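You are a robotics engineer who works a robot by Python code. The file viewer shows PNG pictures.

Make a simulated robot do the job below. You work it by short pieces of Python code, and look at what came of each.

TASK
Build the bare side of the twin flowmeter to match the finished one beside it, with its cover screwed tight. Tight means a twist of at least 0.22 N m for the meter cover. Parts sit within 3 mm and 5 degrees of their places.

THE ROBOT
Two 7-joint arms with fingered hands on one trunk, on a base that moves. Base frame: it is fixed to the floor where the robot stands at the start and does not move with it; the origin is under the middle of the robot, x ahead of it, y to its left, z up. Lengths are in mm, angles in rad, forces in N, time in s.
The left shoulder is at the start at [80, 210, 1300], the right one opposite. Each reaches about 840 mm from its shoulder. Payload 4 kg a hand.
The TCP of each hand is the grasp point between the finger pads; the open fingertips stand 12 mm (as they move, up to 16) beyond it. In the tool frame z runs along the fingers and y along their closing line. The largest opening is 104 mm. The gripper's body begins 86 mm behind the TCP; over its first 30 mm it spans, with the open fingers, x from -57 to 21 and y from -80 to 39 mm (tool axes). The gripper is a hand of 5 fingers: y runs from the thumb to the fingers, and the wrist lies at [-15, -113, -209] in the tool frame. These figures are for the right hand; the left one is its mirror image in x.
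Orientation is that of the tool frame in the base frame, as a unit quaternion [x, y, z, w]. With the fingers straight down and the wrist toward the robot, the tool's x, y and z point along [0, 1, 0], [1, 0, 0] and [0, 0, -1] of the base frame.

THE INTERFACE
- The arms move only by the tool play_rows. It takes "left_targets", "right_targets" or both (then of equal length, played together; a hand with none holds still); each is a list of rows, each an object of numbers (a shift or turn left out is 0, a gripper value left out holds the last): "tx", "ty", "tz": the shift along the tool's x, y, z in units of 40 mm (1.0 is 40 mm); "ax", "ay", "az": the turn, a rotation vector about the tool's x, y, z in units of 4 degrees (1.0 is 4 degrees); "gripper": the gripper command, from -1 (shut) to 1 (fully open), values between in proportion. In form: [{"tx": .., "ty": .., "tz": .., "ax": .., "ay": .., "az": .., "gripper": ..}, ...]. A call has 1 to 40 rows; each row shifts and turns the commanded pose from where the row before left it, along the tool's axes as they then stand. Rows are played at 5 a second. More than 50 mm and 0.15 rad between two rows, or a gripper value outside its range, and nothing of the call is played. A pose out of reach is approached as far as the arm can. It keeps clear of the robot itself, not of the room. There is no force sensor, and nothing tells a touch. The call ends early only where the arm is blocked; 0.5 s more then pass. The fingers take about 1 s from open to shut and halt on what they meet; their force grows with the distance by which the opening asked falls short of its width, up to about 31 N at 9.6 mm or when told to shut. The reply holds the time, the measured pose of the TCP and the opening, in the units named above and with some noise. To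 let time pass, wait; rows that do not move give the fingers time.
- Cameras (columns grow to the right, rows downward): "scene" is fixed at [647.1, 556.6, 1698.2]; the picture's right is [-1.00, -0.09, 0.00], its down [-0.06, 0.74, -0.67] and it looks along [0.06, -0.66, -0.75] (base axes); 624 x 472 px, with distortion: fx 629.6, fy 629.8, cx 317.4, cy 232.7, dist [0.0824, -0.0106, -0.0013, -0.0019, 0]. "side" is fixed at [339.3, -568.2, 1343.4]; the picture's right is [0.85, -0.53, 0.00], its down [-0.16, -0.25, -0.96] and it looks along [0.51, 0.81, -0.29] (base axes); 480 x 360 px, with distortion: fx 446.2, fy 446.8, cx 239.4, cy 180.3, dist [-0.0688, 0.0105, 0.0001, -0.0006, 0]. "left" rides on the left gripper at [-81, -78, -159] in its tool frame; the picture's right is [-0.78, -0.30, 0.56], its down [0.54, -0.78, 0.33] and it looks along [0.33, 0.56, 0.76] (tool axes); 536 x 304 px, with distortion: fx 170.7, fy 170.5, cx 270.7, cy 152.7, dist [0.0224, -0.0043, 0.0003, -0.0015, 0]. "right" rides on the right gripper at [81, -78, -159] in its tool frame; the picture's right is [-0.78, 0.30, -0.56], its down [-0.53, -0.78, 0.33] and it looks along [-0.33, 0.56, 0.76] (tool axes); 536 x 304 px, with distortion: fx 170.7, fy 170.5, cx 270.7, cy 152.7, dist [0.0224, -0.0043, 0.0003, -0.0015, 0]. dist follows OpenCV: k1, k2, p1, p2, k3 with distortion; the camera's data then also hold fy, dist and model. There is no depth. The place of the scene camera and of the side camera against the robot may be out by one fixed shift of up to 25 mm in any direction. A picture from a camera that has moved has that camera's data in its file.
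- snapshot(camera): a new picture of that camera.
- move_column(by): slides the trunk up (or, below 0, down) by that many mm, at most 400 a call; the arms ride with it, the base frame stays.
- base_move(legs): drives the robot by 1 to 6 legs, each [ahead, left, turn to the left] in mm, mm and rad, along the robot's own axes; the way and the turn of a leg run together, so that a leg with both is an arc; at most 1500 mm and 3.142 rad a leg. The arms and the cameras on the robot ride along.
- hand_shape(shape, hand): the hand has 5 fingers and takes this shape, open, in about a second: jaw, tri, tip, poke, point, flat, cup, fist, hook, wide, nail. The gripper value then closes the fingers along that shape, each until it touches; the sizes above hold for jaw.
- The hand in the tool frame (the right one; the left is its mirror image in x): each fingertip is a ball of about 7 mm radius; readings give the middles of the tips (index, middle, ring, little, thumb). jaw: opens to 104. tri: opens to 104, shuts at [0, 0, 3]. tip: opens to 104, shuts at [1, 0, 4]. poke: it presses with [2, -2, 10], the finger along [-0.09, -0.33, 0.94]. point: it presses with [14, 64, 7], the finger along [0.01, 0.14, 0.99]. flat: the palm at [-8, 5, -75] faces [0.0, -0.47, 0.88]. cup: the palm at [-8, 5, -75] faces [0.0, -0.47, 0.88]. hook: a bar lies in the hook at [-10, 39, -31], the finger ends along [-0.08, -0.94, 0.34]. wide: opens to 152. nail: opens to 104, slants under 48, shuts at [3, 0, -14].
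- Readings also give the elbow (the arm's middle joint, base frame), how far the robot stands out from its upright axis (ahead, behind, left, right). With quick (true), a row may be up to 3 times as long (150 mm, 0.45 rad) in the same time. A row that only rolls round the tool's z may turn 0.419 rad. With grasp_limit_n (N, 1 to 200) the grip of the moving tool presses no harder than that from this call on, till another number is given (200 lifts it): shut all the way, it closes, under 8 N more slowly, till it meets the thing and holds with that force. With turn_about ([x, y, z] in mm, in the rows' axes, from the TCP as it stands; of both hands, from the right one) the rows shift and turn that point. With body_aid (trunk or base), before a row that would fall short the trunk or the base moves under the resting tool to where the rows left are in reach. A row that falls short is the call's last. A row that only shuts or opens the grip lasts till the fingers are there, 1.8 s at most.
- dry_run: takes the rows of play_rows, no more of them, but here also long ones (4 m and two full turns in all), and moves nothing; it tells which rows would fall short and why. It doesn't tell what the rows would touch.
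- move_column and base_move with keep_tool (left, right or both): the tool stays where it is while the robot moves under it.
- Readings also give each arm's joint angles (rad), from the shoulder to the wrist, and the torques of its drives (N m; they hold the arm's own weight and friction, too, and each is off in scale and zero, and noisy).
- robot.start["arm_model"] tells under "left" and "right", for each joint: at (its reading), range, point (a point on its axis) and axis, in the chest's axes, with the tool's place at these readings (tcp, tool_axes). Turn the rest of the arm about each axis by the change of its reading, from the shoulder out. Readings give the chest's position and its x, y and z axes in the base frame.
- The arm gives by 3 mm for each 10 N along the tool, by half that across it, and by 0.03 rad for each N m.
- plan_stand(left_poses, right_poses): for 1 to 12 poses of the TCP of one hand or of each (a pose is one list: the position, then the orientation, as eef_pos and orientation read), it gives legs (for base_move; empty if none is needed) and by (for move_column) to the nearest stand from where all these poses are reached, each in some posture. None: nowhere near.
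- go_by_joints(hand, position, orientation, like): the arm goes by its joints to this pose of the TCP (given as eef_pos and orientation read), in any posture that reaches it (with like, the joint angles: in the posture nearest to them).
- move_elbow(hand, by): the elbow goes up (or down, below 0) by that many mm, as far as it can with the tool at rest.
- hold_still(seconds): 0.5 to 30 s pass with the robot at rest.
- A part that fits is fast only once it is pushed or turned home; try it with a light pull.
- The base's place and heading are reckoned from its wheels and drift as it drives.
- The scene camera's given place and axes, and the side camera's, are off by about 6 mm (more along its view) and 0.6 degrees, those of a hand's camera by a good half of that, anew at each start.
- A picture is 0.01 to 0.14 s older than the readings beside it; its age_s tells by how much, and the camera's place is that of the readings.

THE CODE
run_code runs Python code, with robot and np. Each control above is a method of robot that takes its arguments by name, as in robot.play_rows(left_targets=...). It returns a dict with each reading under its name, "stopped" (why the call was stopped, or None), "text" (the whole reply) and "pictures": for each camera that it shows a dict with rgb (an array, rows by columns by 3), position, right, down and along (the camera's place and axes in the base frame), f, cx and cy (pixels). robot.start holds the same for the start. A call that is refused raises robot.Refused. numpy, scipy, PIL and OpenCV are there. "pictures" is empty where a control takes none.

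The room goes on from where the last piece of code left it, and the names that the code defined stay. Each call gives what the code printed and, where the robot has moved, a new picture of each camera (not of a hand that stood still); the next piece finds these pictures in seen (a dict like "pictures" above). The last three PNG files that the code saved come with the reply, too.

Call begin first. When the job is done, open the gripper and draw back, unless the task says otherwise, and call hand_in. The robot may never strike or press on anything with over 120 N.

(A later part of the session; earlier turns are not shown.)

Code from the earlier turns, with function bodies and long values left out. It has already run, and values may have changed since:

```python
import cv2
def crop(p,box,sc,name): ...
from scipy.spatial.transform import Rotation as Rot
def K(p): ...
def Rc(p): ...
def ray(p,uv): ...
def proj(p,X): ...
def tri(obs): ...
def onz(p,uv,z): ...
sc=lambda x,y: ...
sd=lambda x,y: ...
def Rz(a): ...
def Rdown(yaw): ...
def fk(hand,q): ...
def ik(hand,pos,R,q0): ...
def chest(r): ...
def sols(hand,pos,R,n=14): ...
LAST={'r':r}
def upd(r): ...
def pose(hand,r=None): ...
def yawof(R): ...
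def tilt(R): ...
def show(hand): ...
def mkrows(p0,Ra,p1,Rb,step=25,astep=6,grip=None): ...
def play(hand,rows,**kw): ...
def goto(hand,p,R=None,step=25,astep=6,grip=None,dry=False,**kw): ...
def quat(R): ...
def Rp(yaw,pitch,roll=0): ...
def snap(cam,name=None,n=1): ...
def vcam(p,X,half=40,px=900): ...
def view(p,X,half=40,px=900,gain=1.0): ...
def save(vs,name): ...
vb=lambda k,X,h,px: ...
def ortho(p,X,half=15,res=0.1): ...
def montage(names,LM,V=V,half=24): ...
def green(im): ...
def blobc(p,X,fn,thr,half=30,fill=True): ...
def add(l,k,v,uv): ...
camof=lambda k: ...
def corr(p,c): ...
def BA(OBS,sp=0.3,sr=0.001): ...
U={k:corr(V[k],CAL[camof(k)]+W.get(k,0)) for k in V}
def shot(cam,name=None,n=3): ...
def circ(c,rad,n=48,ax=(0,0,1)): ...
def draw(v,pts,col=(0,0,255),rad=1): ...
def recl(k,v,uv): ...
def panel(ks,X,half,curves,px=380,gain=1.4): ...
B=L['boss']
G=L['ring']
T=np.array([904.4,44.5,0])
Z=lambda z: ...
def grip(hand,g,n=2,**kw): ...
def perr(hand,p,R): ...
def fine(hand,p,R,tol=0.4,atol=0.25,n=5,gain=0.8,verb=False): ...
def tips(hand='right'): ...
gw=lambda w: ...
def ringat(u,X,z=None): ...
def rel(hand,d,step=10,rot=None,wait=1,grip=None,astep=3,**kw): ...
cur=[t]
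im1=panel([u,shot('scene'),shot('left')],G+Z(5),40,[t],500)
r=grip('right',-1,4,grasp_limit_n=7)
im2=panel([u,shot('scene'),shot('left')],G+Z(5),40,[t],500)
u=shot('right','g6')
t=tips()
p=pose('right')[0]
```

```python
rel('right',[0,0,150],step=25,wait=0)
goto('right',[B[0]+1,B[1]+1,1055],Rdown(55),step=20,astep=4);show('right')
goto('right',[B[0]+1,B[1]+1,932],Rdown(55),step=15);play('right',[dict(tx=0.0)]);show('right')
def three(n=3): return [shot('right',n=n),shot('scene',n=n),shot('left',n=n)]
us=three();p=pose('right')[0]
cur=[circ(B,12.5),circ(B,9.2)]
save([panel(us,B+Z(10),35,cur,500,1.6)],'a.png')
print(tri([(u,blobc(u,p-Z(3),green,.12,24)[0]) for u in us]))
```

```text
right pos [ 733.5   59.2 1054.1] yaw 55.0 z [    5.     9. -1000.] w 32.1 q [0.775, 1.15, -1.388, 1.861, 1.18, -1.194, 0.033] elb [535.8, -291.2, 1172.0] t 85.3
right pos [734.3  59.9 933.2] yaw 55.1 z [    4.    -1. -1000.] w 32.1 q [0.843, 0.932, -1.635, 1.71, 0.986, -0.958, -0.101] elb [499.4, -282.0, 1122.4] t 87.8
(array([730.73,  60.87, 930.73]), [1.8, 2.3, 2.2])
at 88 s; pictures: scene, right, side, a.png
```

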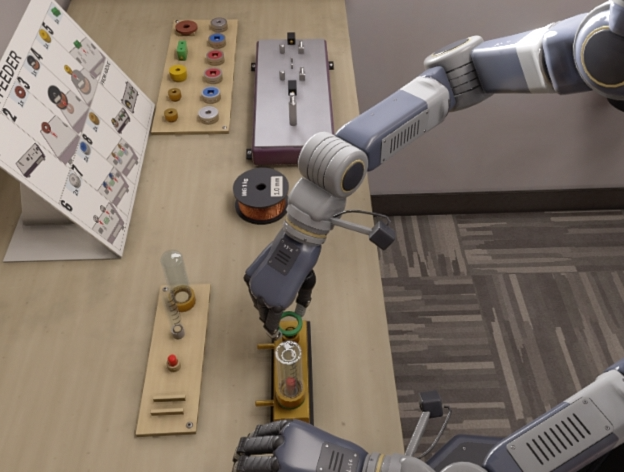

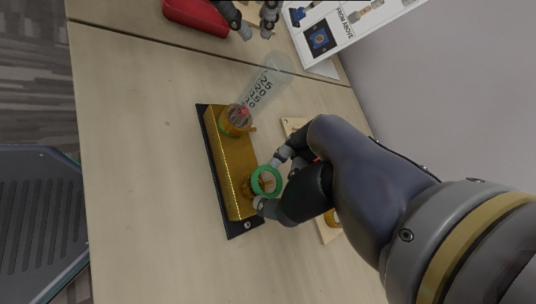

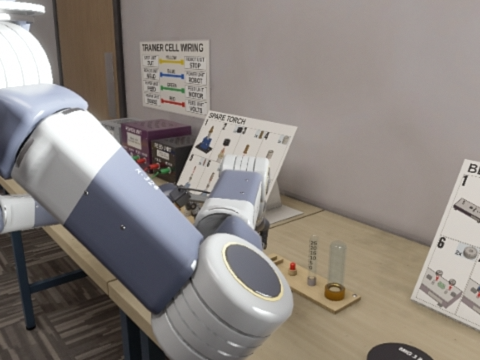

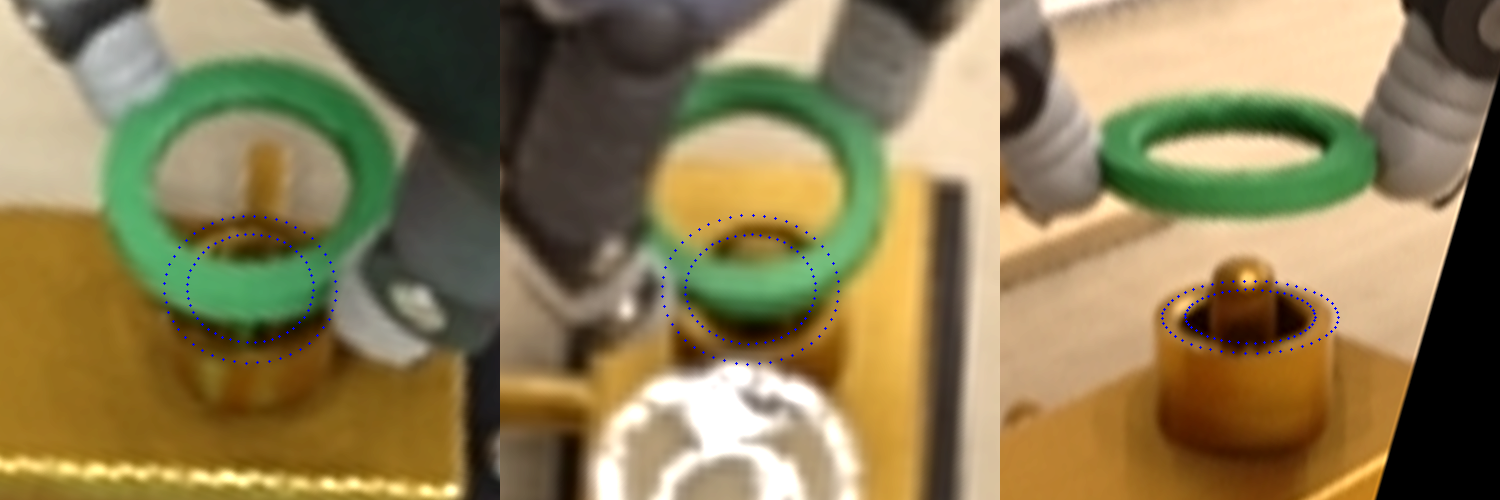

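```python
rel('right',[-0.7,-0.4,-20],step=6);show('right')
us=three()
def grid(im,step=50):
    im=im.copy();im[::6,::step]=(0,0,255);im[1::6,::step]=(0,0,255);return im
save([grid(panel(us,B+Z(0),25,[],500,1.6))],'a.png')
```

```text
right pos [735.3  58.5 914.1] yaw 55.0 z [    1.    -3. -1000.] w 32.1 q [0.857, 0.894, -1.669, 1.676, 0.963, -0.918, -0.133] elb [494.1, -280.1, 1111.5] t 89.0
at 89 s; pictures: scene, right, side, a.png
```

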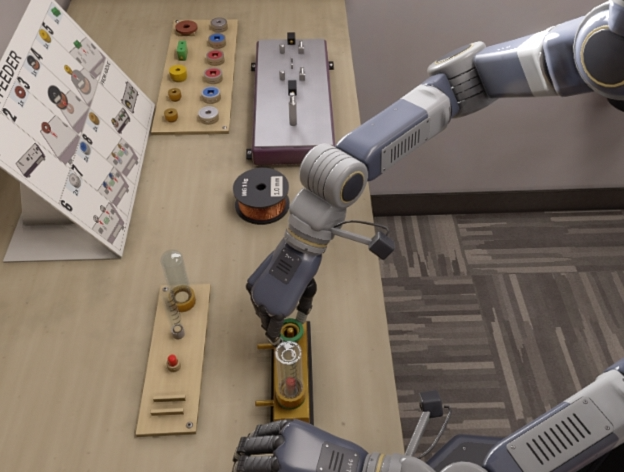

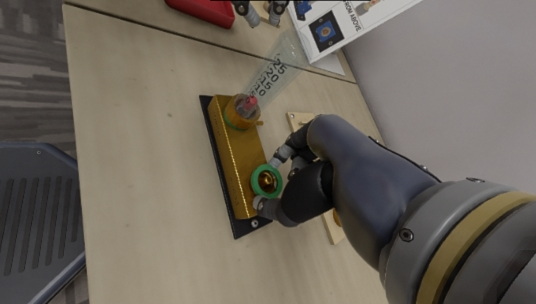

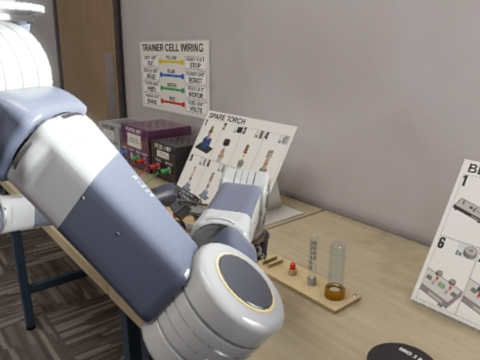

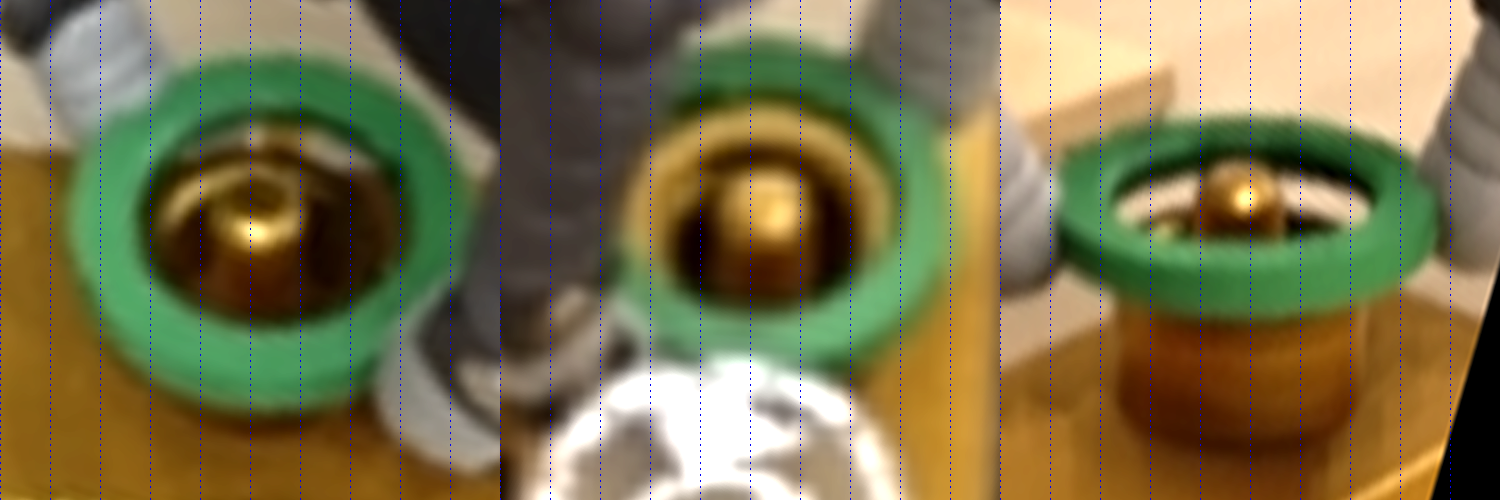

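```python
rel('right',[-0.6,1.6,-1],step=6);show('right')
us=three()
save([grid(panel(us,B+Z(0),25,[],500,1.6))],'a.png')
```

```text
right pos [733.4  61.  911.6] yaw 55.0 z [    1.    -3. -1000.] w 32.1 q [0.855, 0.89, -1.672, 1.676, 0.956, -0.915, -0.129] elb [493.8, -278.9, 1113.5] t 89.5
at 90 s; pictures: scene, side, a.png
```

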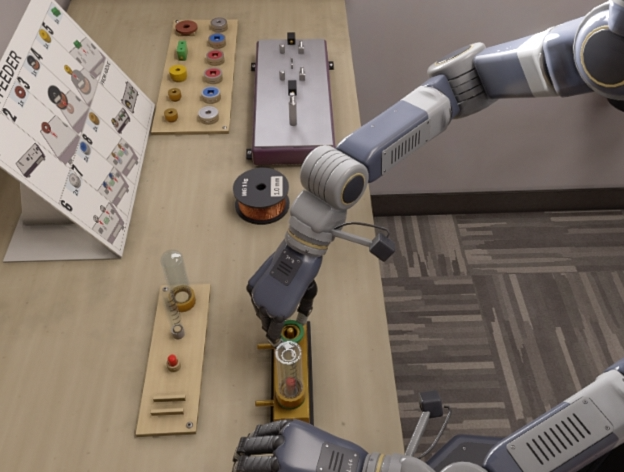

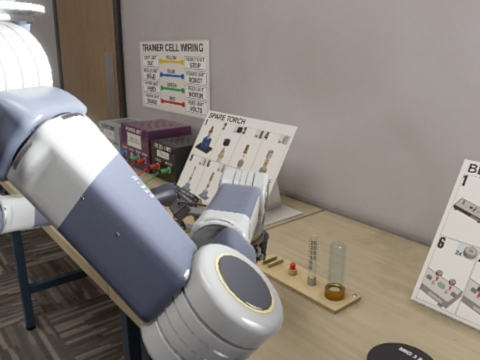

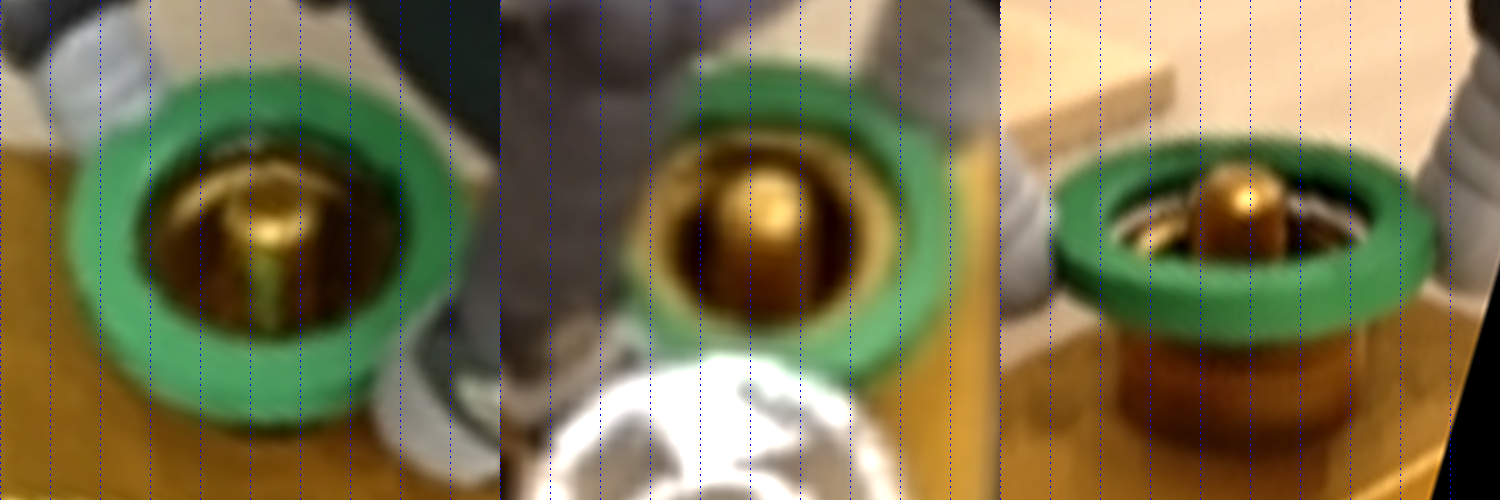

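```python
rel('right',[0.1,0.2,-6],step=1.5);show('right')
us=three()
print(blobc(us[0],pose('right')[0],green,.1)[0])
save([grid(panel(us,B+Z(-5),35,[],500,1.6))],'a.png')
```

```text
right pos [735.   60.3 905.3] yaw 55.1 z [    3.    -3. -1000.] w 32.1 q [0.855, 0.878, -1.679, 1.66, 0.951, -0.902, -0.14] elb [492.2, -275.8, 1110.1] t 91.0
[266.52 180.88]
at 91 s; pictures: scene, right, side, a.png
```

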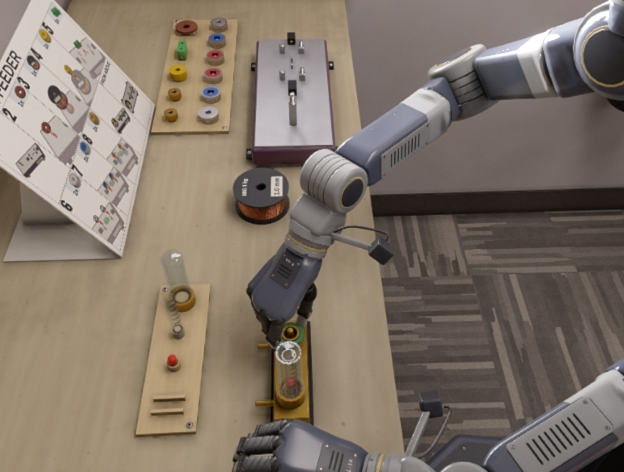

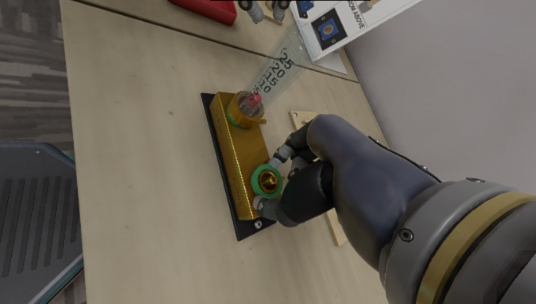

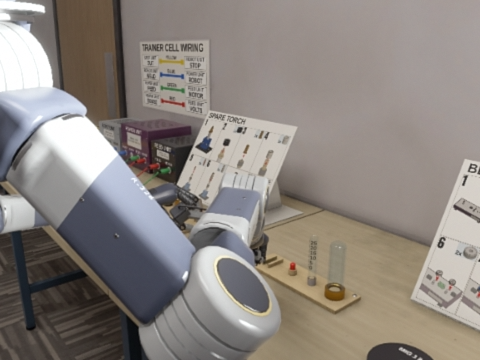

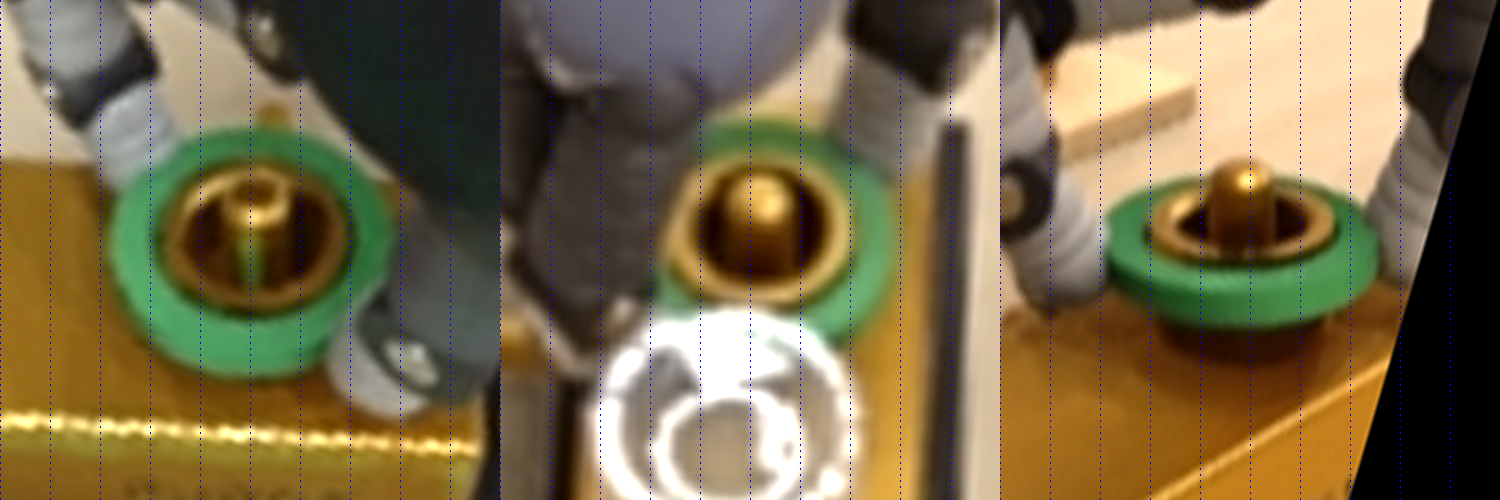

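```python
rel('right',[0,0,-2],step=1.5)
grip('right',gw(48),5);show('right')
rel('right',[0,0,45],step=10);show('right')
us=three()
save([grid(panel(us,B+Z(-5),35,[circ(B+Z(-15),19),circ(B+Z(-10.5),19)],500,1.6))],'a.png')
```

```text
right pos [733.9  61.9 901.7] yaw 55.2 z [    4.    -1. -1000.] w 47.5 q [0.855, 0.874, -1.682, 1.655, 0.948, -0.897, -0.141] elb [494.7, -274.8, 1110.2] t 94.5
right pos [732.7  62.1 946.5] yaw 55.2 z [    4.    -1. -1000.] w 47.3 q [0.836, 0.951, -1.616, 1.742, 0.993, -0.988, -0.077] elb [503.3, -279.4, 1128.3] t 96.1
at 96 s; pictures: scene, right, side, a.png
```

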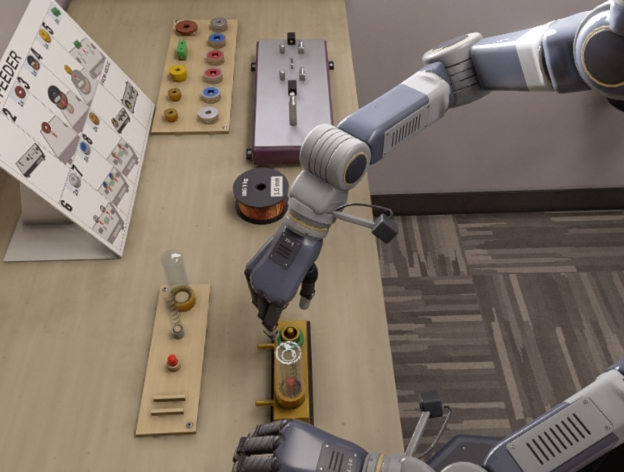

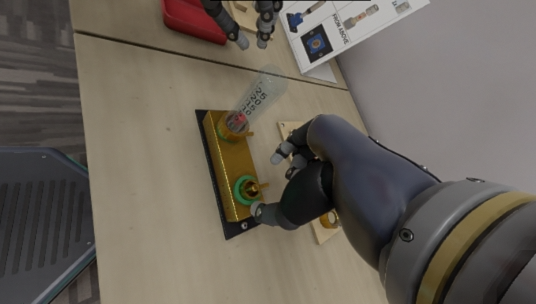

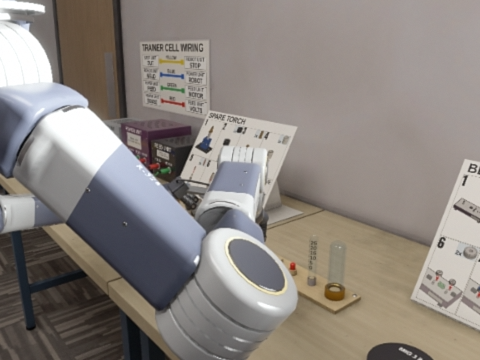

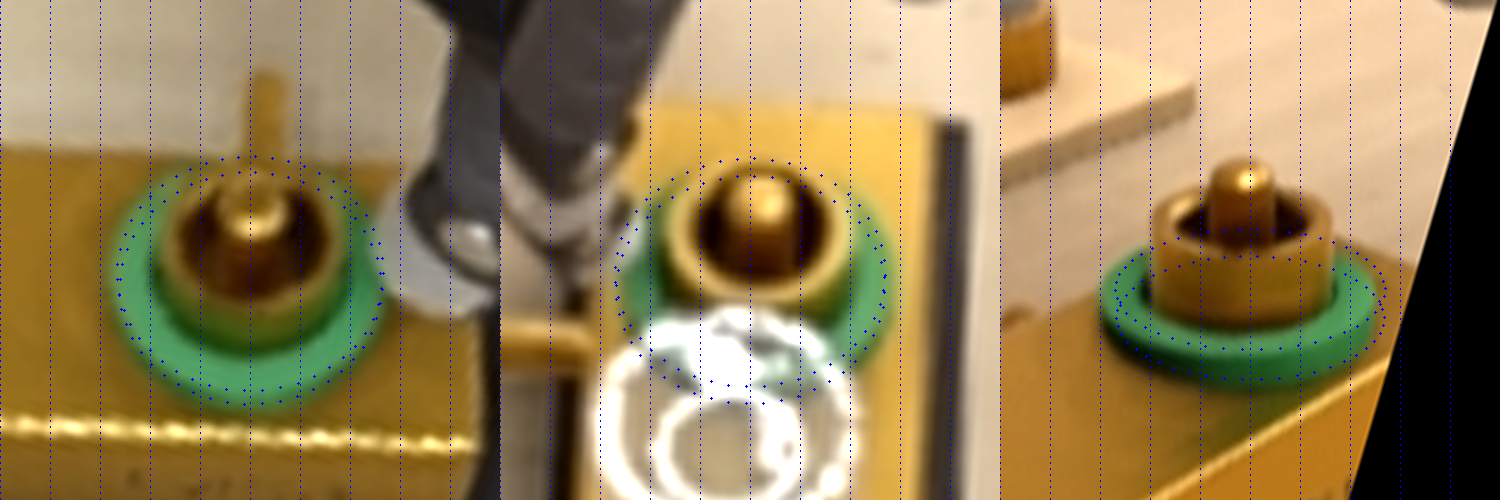

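```python
U['h1']=us[0];U['hl']=us[2]
def sample(p,Pw):
    sh=Pw.shape[:2];Xc=(Pw.reshape(-1,3)-p['position'])@Rc(p).T
    x=Xc[:,0]/Xc[:,2];y=Xc[:,1]/Xc[:,2];k1,k2,p1,p2,k3=p['dist'];r2=x*x+y*y;k=1+k1*r2+k2*r2*r2
    u=(x*k+2*p1*x*y+p2*(r2+2*x*x))*p['f']+p['cx'];w=(y*k+p1*(r2+2*y*y)+2*p2*x*y)*p['fy']+p['cy']
    return cv2.remap(p['rgb'],u.reshape(sh).astype(np.float32),w.reshape(sh).astype(np.float32),cv2.INTER_CUBIC)
def red(im):
    f=im.astype(float);return (f[...,0]-f[...,1]-np.abs(f[...,1]-f[...,2])*1.5)/(f.sum(-1)/3+20)
FB=np.array([722.5,150,0])
ims=panel(['l2','l1','h1','sc'],FB+Z(950),70,[circ(FB+Z(894.7),18.5,24),circ(FB+Z(913),18.5,24),circ(FB+Z(927),5,12),circ(FB+Z(998),8,16),circ(FB+Z(1007),15,24)],700,1.5)
save([np.vstack([ims[:,:1400],ims[:,1400:]])],'a.png')
```

```text
at 96 s; pictures: a.png
```

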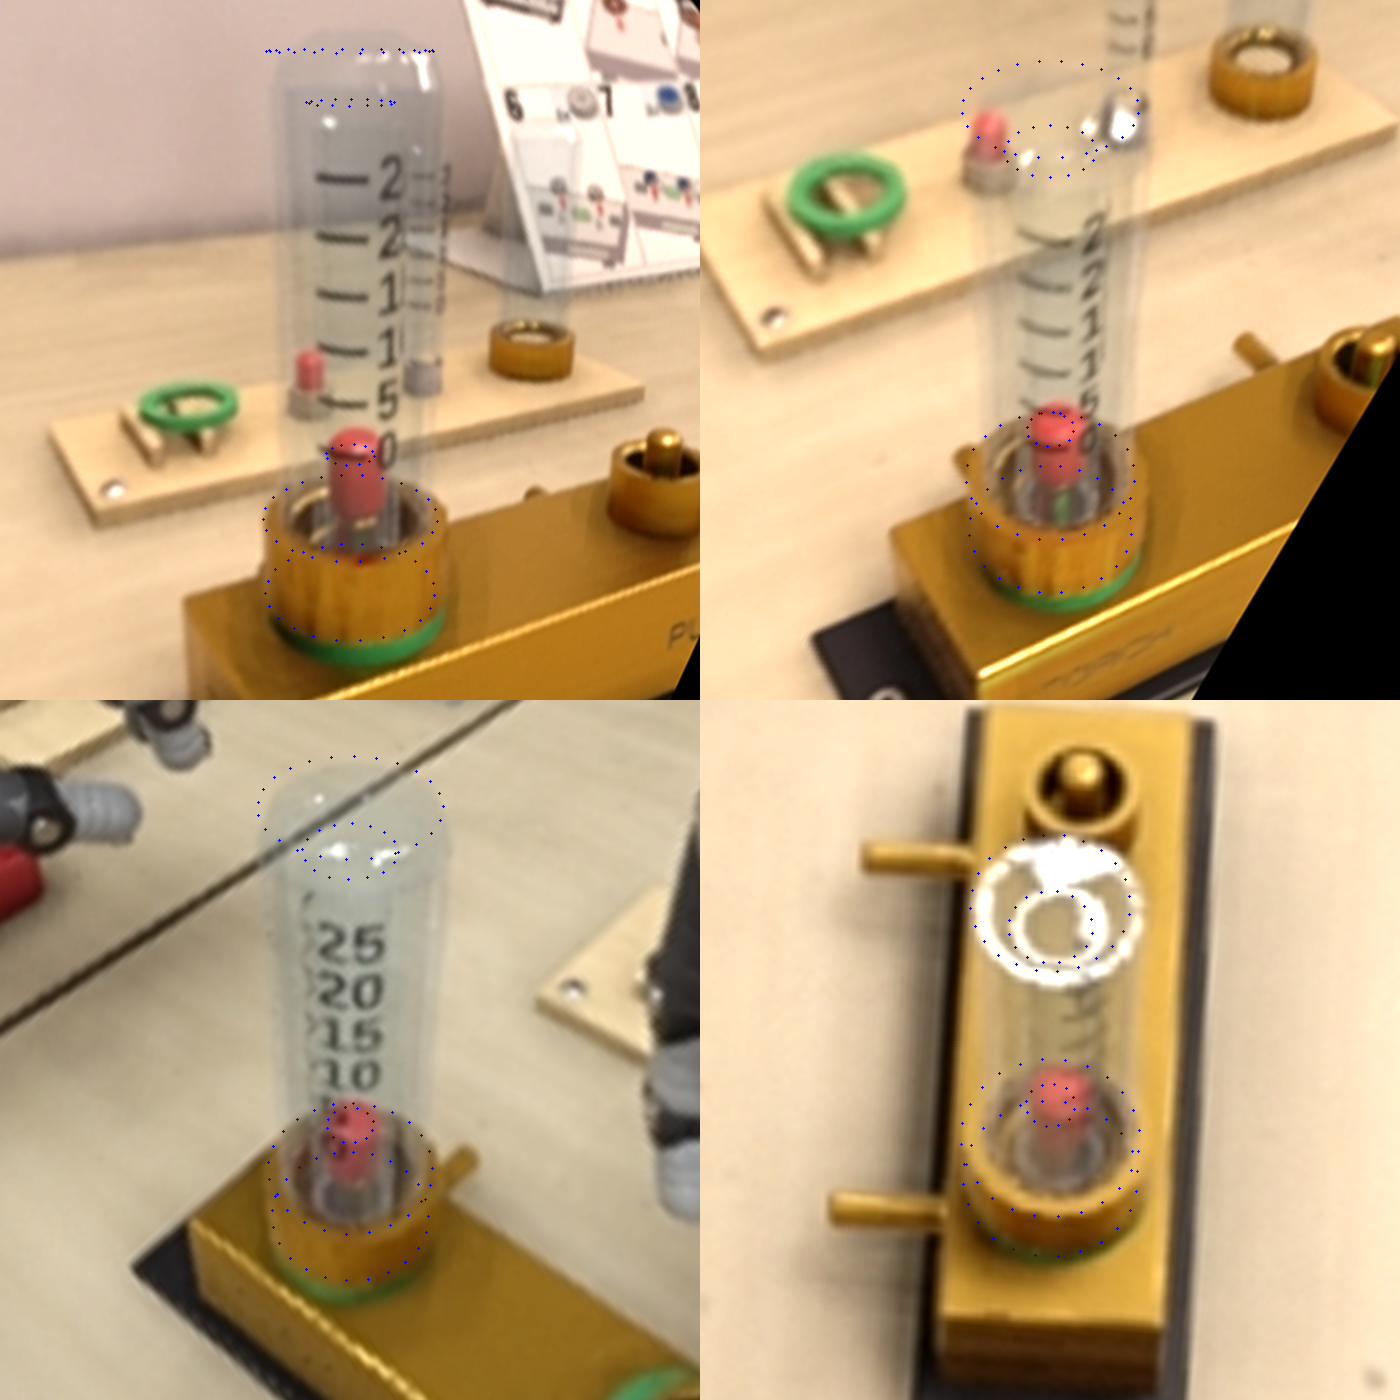

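```python
def unwrap(p,c,z0,z1,rad=8.1,lean=(0,0)):
    az=np.radians(np.arange(90,290,0.7));zz=np.arange(z1,z0,-0.14)
    A,ZZ=np.meshgrid(az,zz)
    Pw=np.stack([c[0]+rad*np.cos(A),c[1]+rad*np.sin(A),ZZ],-1)
    im=np.clip(sample(p,Pw)*1.4,0,255).astype(np.uint8)
    for a in (120,150,180,210,240): im[::3,int((a-90)/.7)]=(255,0,0) if a==180 else (0,0,255)
    ca=np.degrees(np.arctan2(p['position'][1]-c[1],p['position'][0]-c[0]))%360
    cv2.putText(im,'%.0f'%ca,(2,14),0,.5,(0,0,255));return im
FB=np.array([721.7,149.2,0])
a=np.hstack([unwrap(U[k],FB,887.5+35,887.5+110) for k in ('l2','l1','h1','r7','sd')])
b=np.hstack([unwrap(U[k],T,857.5+35,857.5+110) for k in ('r2','r1','r4','g1','sd')])
save([np.vstack([a,b])],'a.png')
```

```text
at 96 s; pictures: a.png
```

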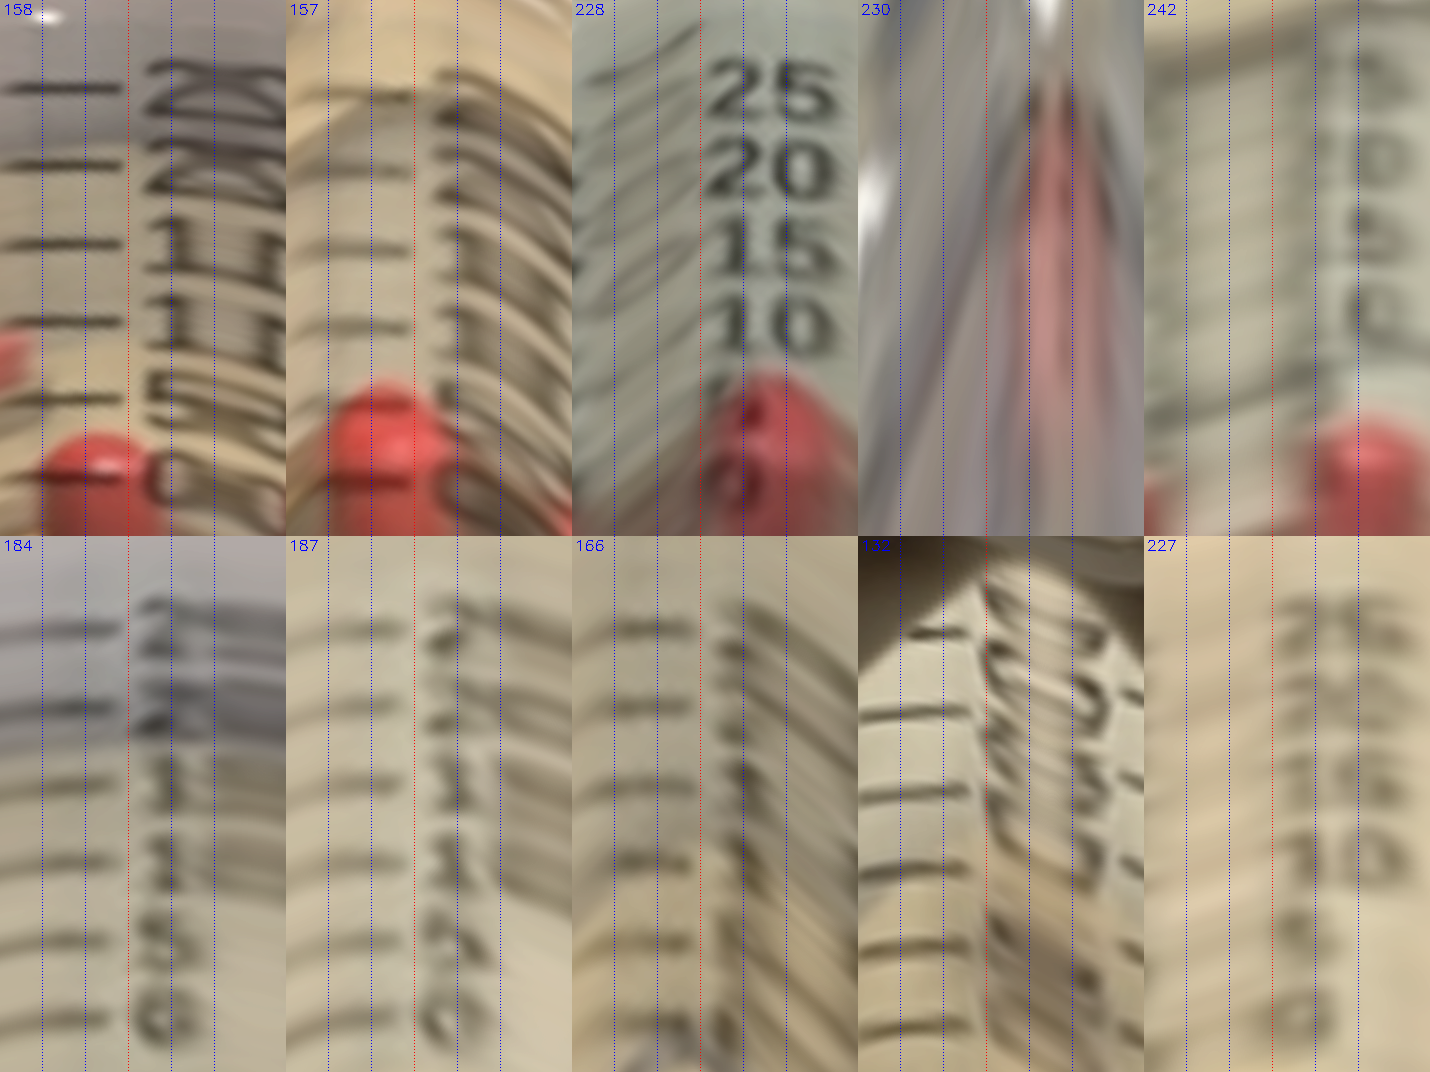

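```python
goto('right',[B[0]+20,B[1],1030],Rdown(45))
upd(robot.hand_shape(shape='tri',hand='right'))
Ry=Rdown(45);tp=T-Ry@[0,1.2,0]
goto('right',tp+Z(1030),Ry,grip=gw(34),grasp_limit_n=200)
goto('right',tp+Z(985),Ry,step=10);play('right',[dict(tx=0.0)]);show('right');print(LAST['r']['right_fingertips'])
us=three();t=tips()
cur=[circ(T+Z(857.5),8,16),circ(T+Z(872),8,16),circ(T+Z(964.5),8,16),t]
save([panel(us,T+Z(935),75,cur,520,1.4)],'a.png')
```

```text
right pos [902.6  43.4 986.6] yaw 44.8 z [    0.    -4. -1000.] w 32.3 q [0.459, 1.152, -1.292, 1.115, 1.216, -0.986, -0.243] elb [591.6, -224.4, 1175.2] t 102.2
[[8.4, 24.6, 4.5], [-9.0, 23.7, 3.8], [-25.2, -7.0, -55.9], [-35.8, -7.3, -62.0], [0.4, -25.1, 2.6]]
at 102 s; pictures: scene, right, side, a.png
```

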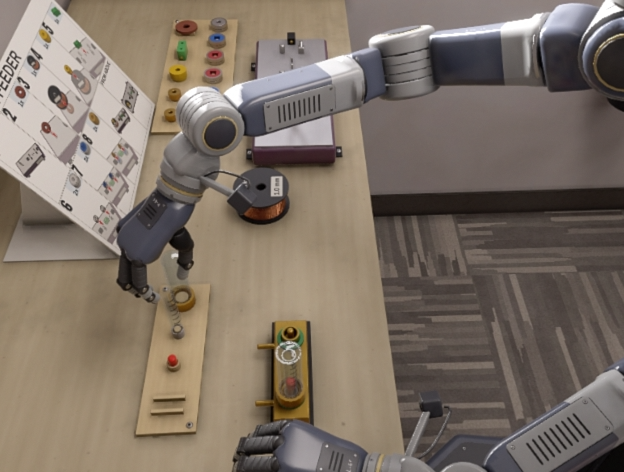

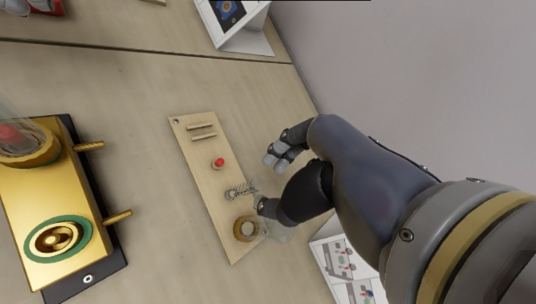

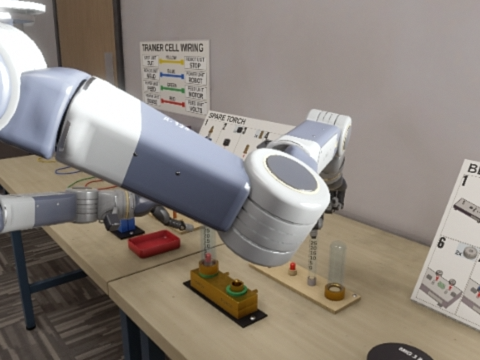

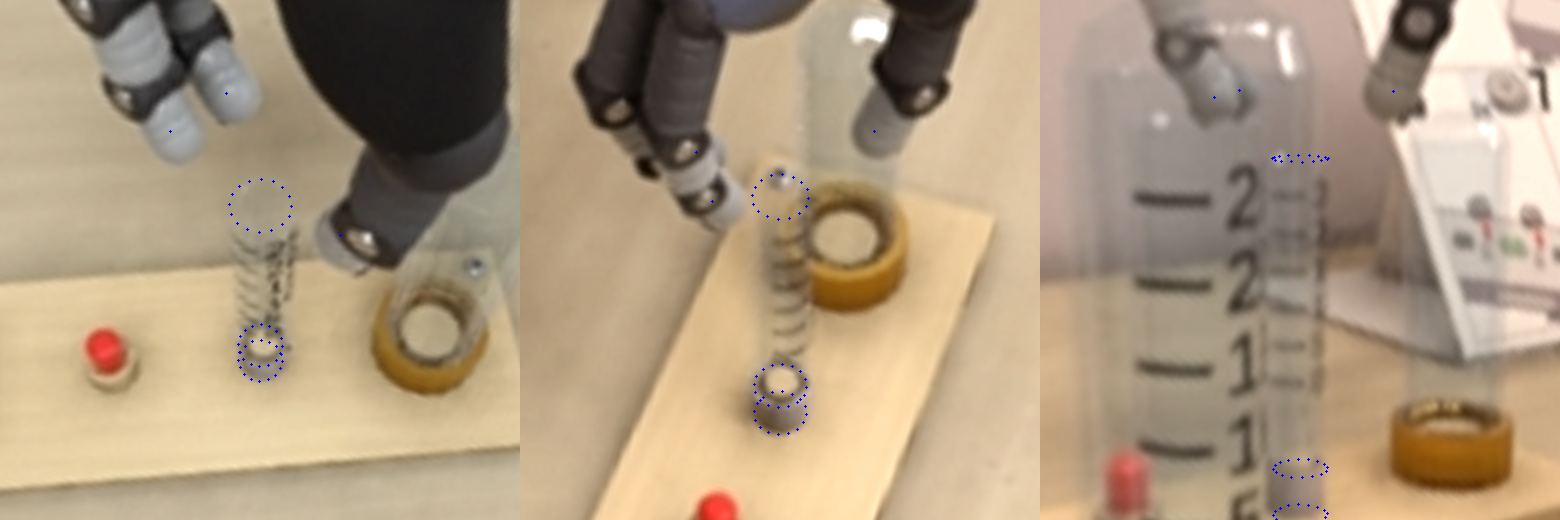

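```python
rel('right',[0.8,0.3,-34],step=6);show('right')
us=three();t=tips();print(t[[0,1,4]])
save([panel(us,T+Z(948),45,cur[:3]+[t],520,1.4)],'a.png')
save([panel(us,T+Z(915),75,cur[:3]+[t],520,1.4)],'b.png')
```

```text
right pos [904.6  45.  949.5] yaw 45.0 z [   -2.    -4. -1000.] w 32.3 q [0.436, 1.091, -1.299, 1.051, 1.197, -0.925, -0.293] elb [585.9, -215.2, 1156.4] t 103.7
[[916.06  68.31 944.9 ]
 [927.72  55.37 945.63]
 [886.56  27.53 946.99]]
at 104 s; pictures: scene, right, side, a.png, b.png
```

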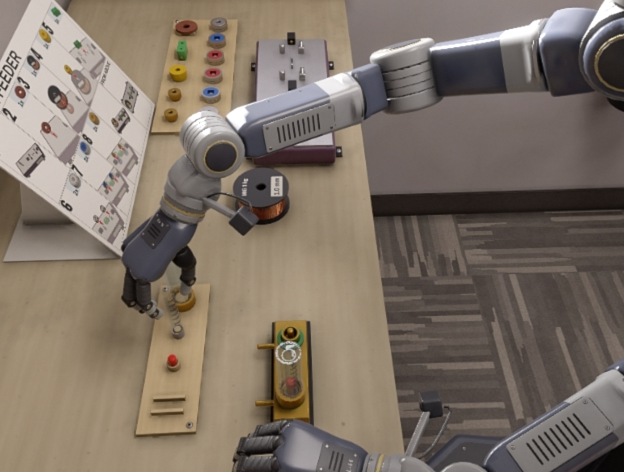

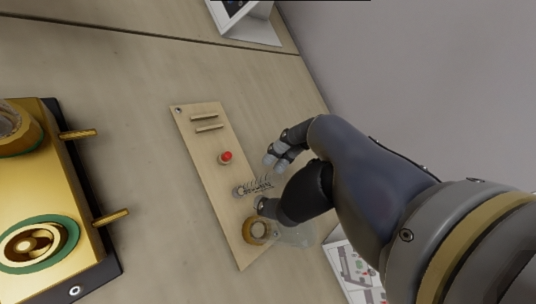

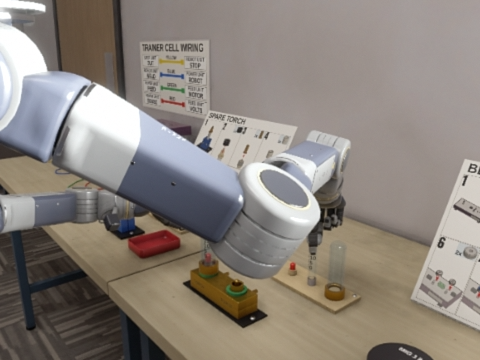

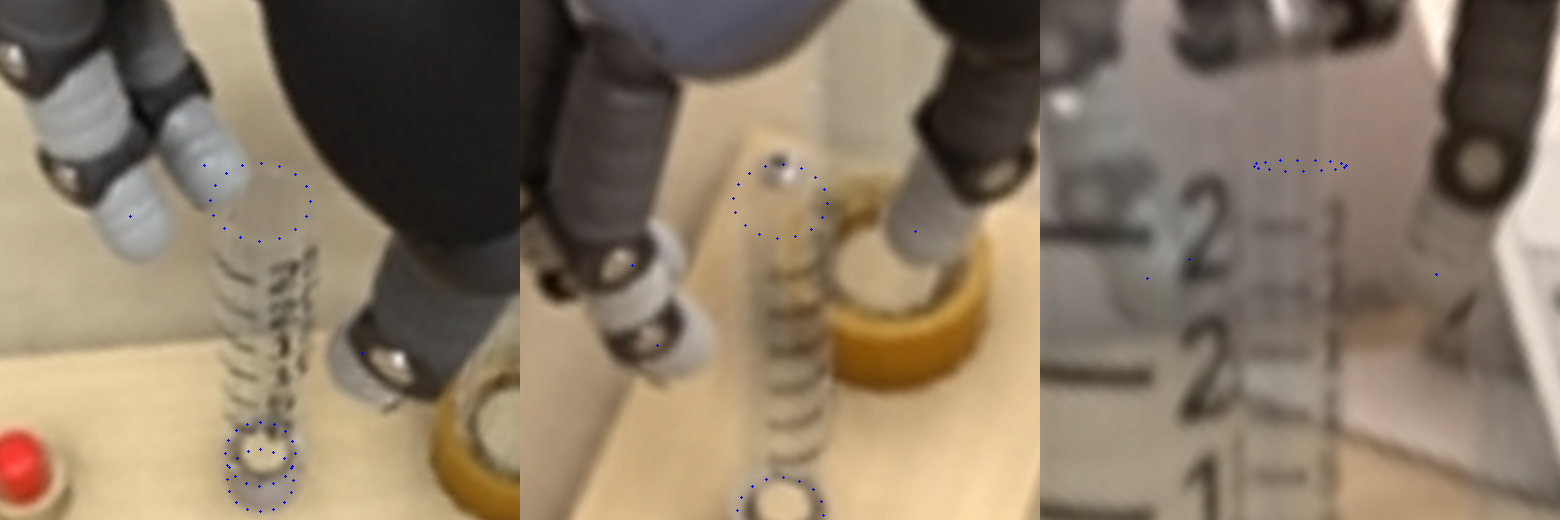

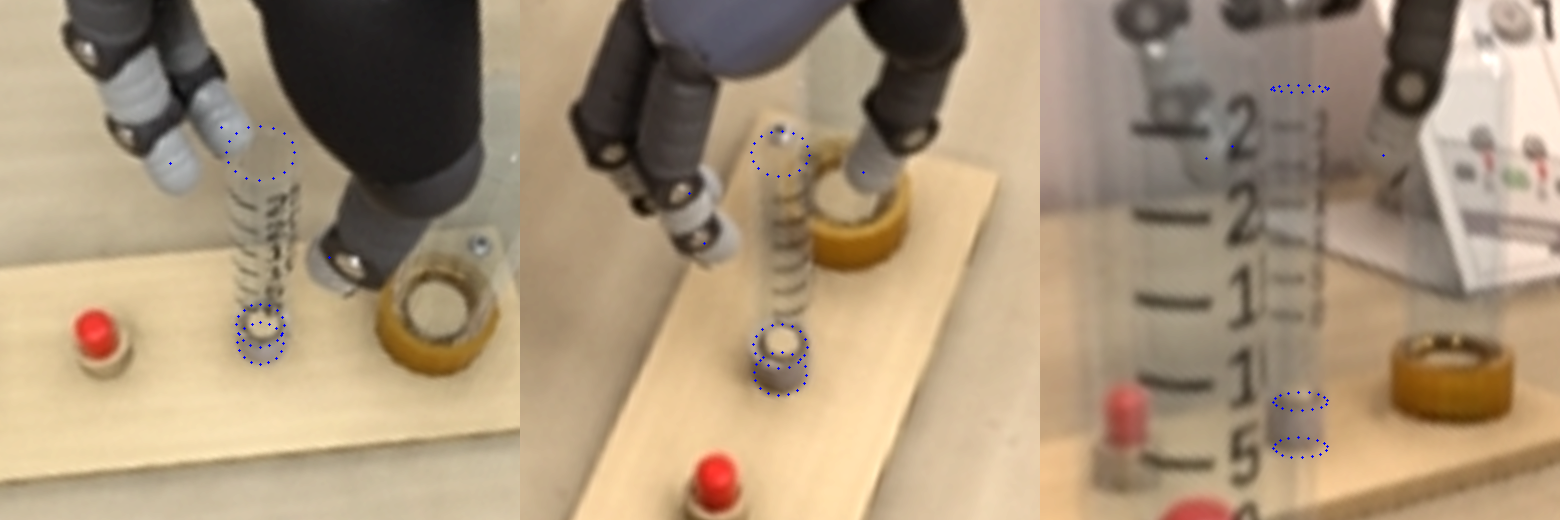

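```python
rel('right',[0.2,-0.6,0],step=6)
r=grip('right',-1,4,grasp_limit_n=6);show('right');print(r['right_fingertips'])
r=play('right',[dict(gripper=-1.0),dict(tx=0.0)],grasp_limit_n=12);print(r['right_width'],r['right_fingertips'])
us=three();t=tips();print(t[[0,1,4]])
save([panel(us,T+Z(915),70,cur[:3]+[t],520,1.4)],'a.png')
```

```text
right pos [904.8  45.3 950.5] yaw 45.0 z [   -1.    -2. -1000.] w 9.4 q [0.438, 1.091, -1.299, 1.052, 1.197, -0.925, -0.293] elb [585.7, -218.6, 1157.8] t 106.4
[[8.4, 9.9, 4.1], [-8.8, 10.4, 4.4], [-24.4, -7.6, -62.7], [-36.1, -6.5, -68.0], [-0.9, -15.1, 2.5]]
8.8 [[8.8, 8.5, 4.6], [-9.3, 9.5, 4.4], [-25.2, -5.9, -64.2], [-37.4, -6.4, -70.8], [0.2, -14.4, 3.2]]
[[904.79  57.62 945.98]
 [918.29  45.53 946.19]
 [894.67  35.36 947.43]]
at 107 s; pictures: scene, right, side, a.png
```

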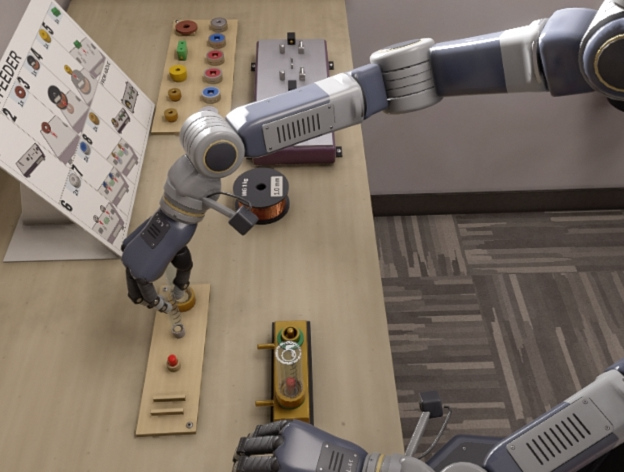

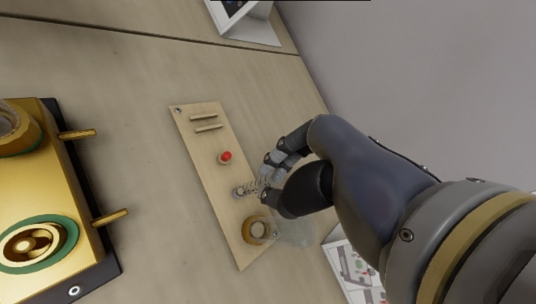

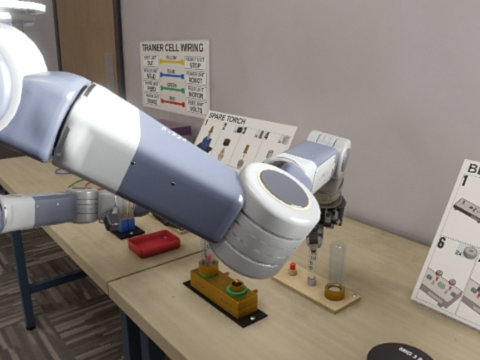

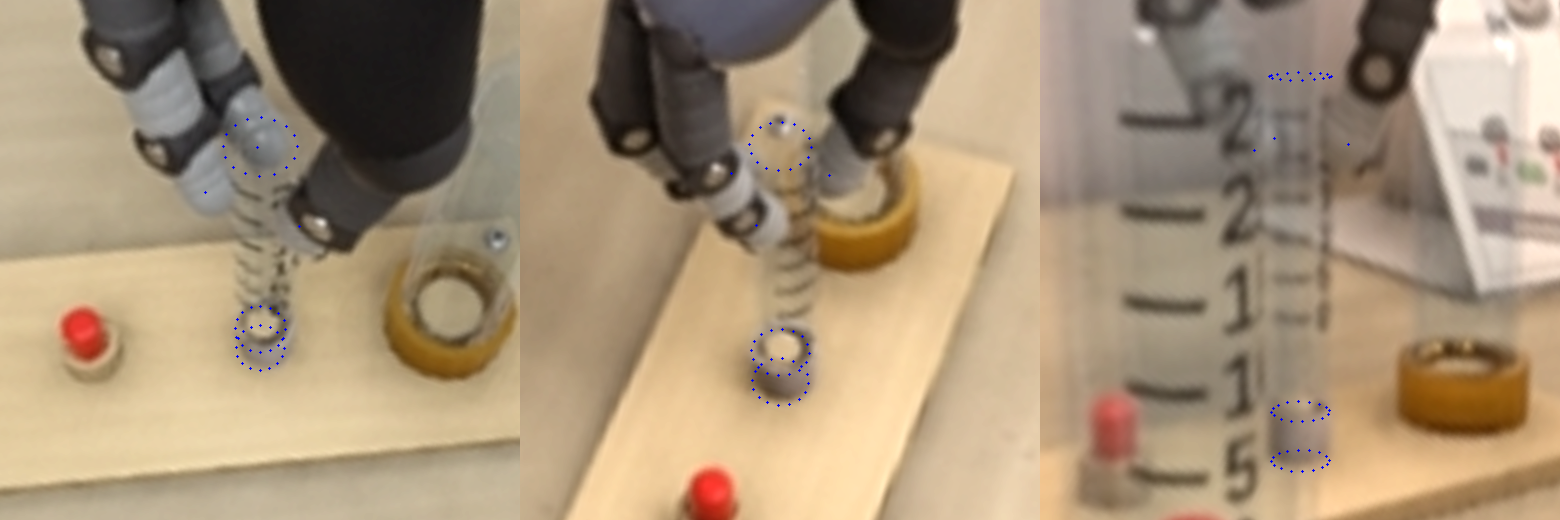

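```python
rel('right',[0,0,12],step=4,wait=0)
rel('right',[0,0,100],step=15,wait=1);show('right')
goto('right',[B[0]+0.5,B[1]+0.5,1062],Rdown(50),step=15);show('right')
rel('right',[0,0,-45],step=10);show('right');print(LAST['r']['right_fingertips'])
us=three()
cur=[circ(B,12.5),np.array([B+Z(z) for z in range(10,130,5)])]
save([panel(us,B+Z(55),75,cur,520,1.4)],'a.png')
save([grid(panel(us,B+Z(12),30,[],520,1.5))],'b.png')
```

```text
right pos [ 903.4   42.9 1064.2] yaw 44.8 z [   -1.    -2. -1000.] w 7.8 q [0.461, 1.285, -1.222, 1.173, 1.272, -1.129, -0.18] elb [602.1, -232.2, 1207.9] t 109.9
right pos [ 733.7   57.8 1061.5] yaw 49.9 z [    2.     6. -1000.] w 8.3 q [0.768, 1.152, -1.372, 1.892, 1.121, -1.23, 0.155] elb [537.8, -292.9, 1174.4] t 112.8
right pos [ 733.3   59.7 1016. ] yaw 50.0 z [    3.     8. -1000.] w 8.3 q [0.805, 1.063, -1.48, 1.861, 1.028, -1.14, 0.115] elb [522.3, -289.3, 1153.5] t 114.2
[[9.1, 9.2, 4.5], [-9.3, 9.5, 4.4], [-25.5, -4.4, -65.8], [-37.4, -6.4, -70.8], [-1.4, -14.4, 2.6]]
at 114 s; pictures: scene, right, side, a.png, b.png
```

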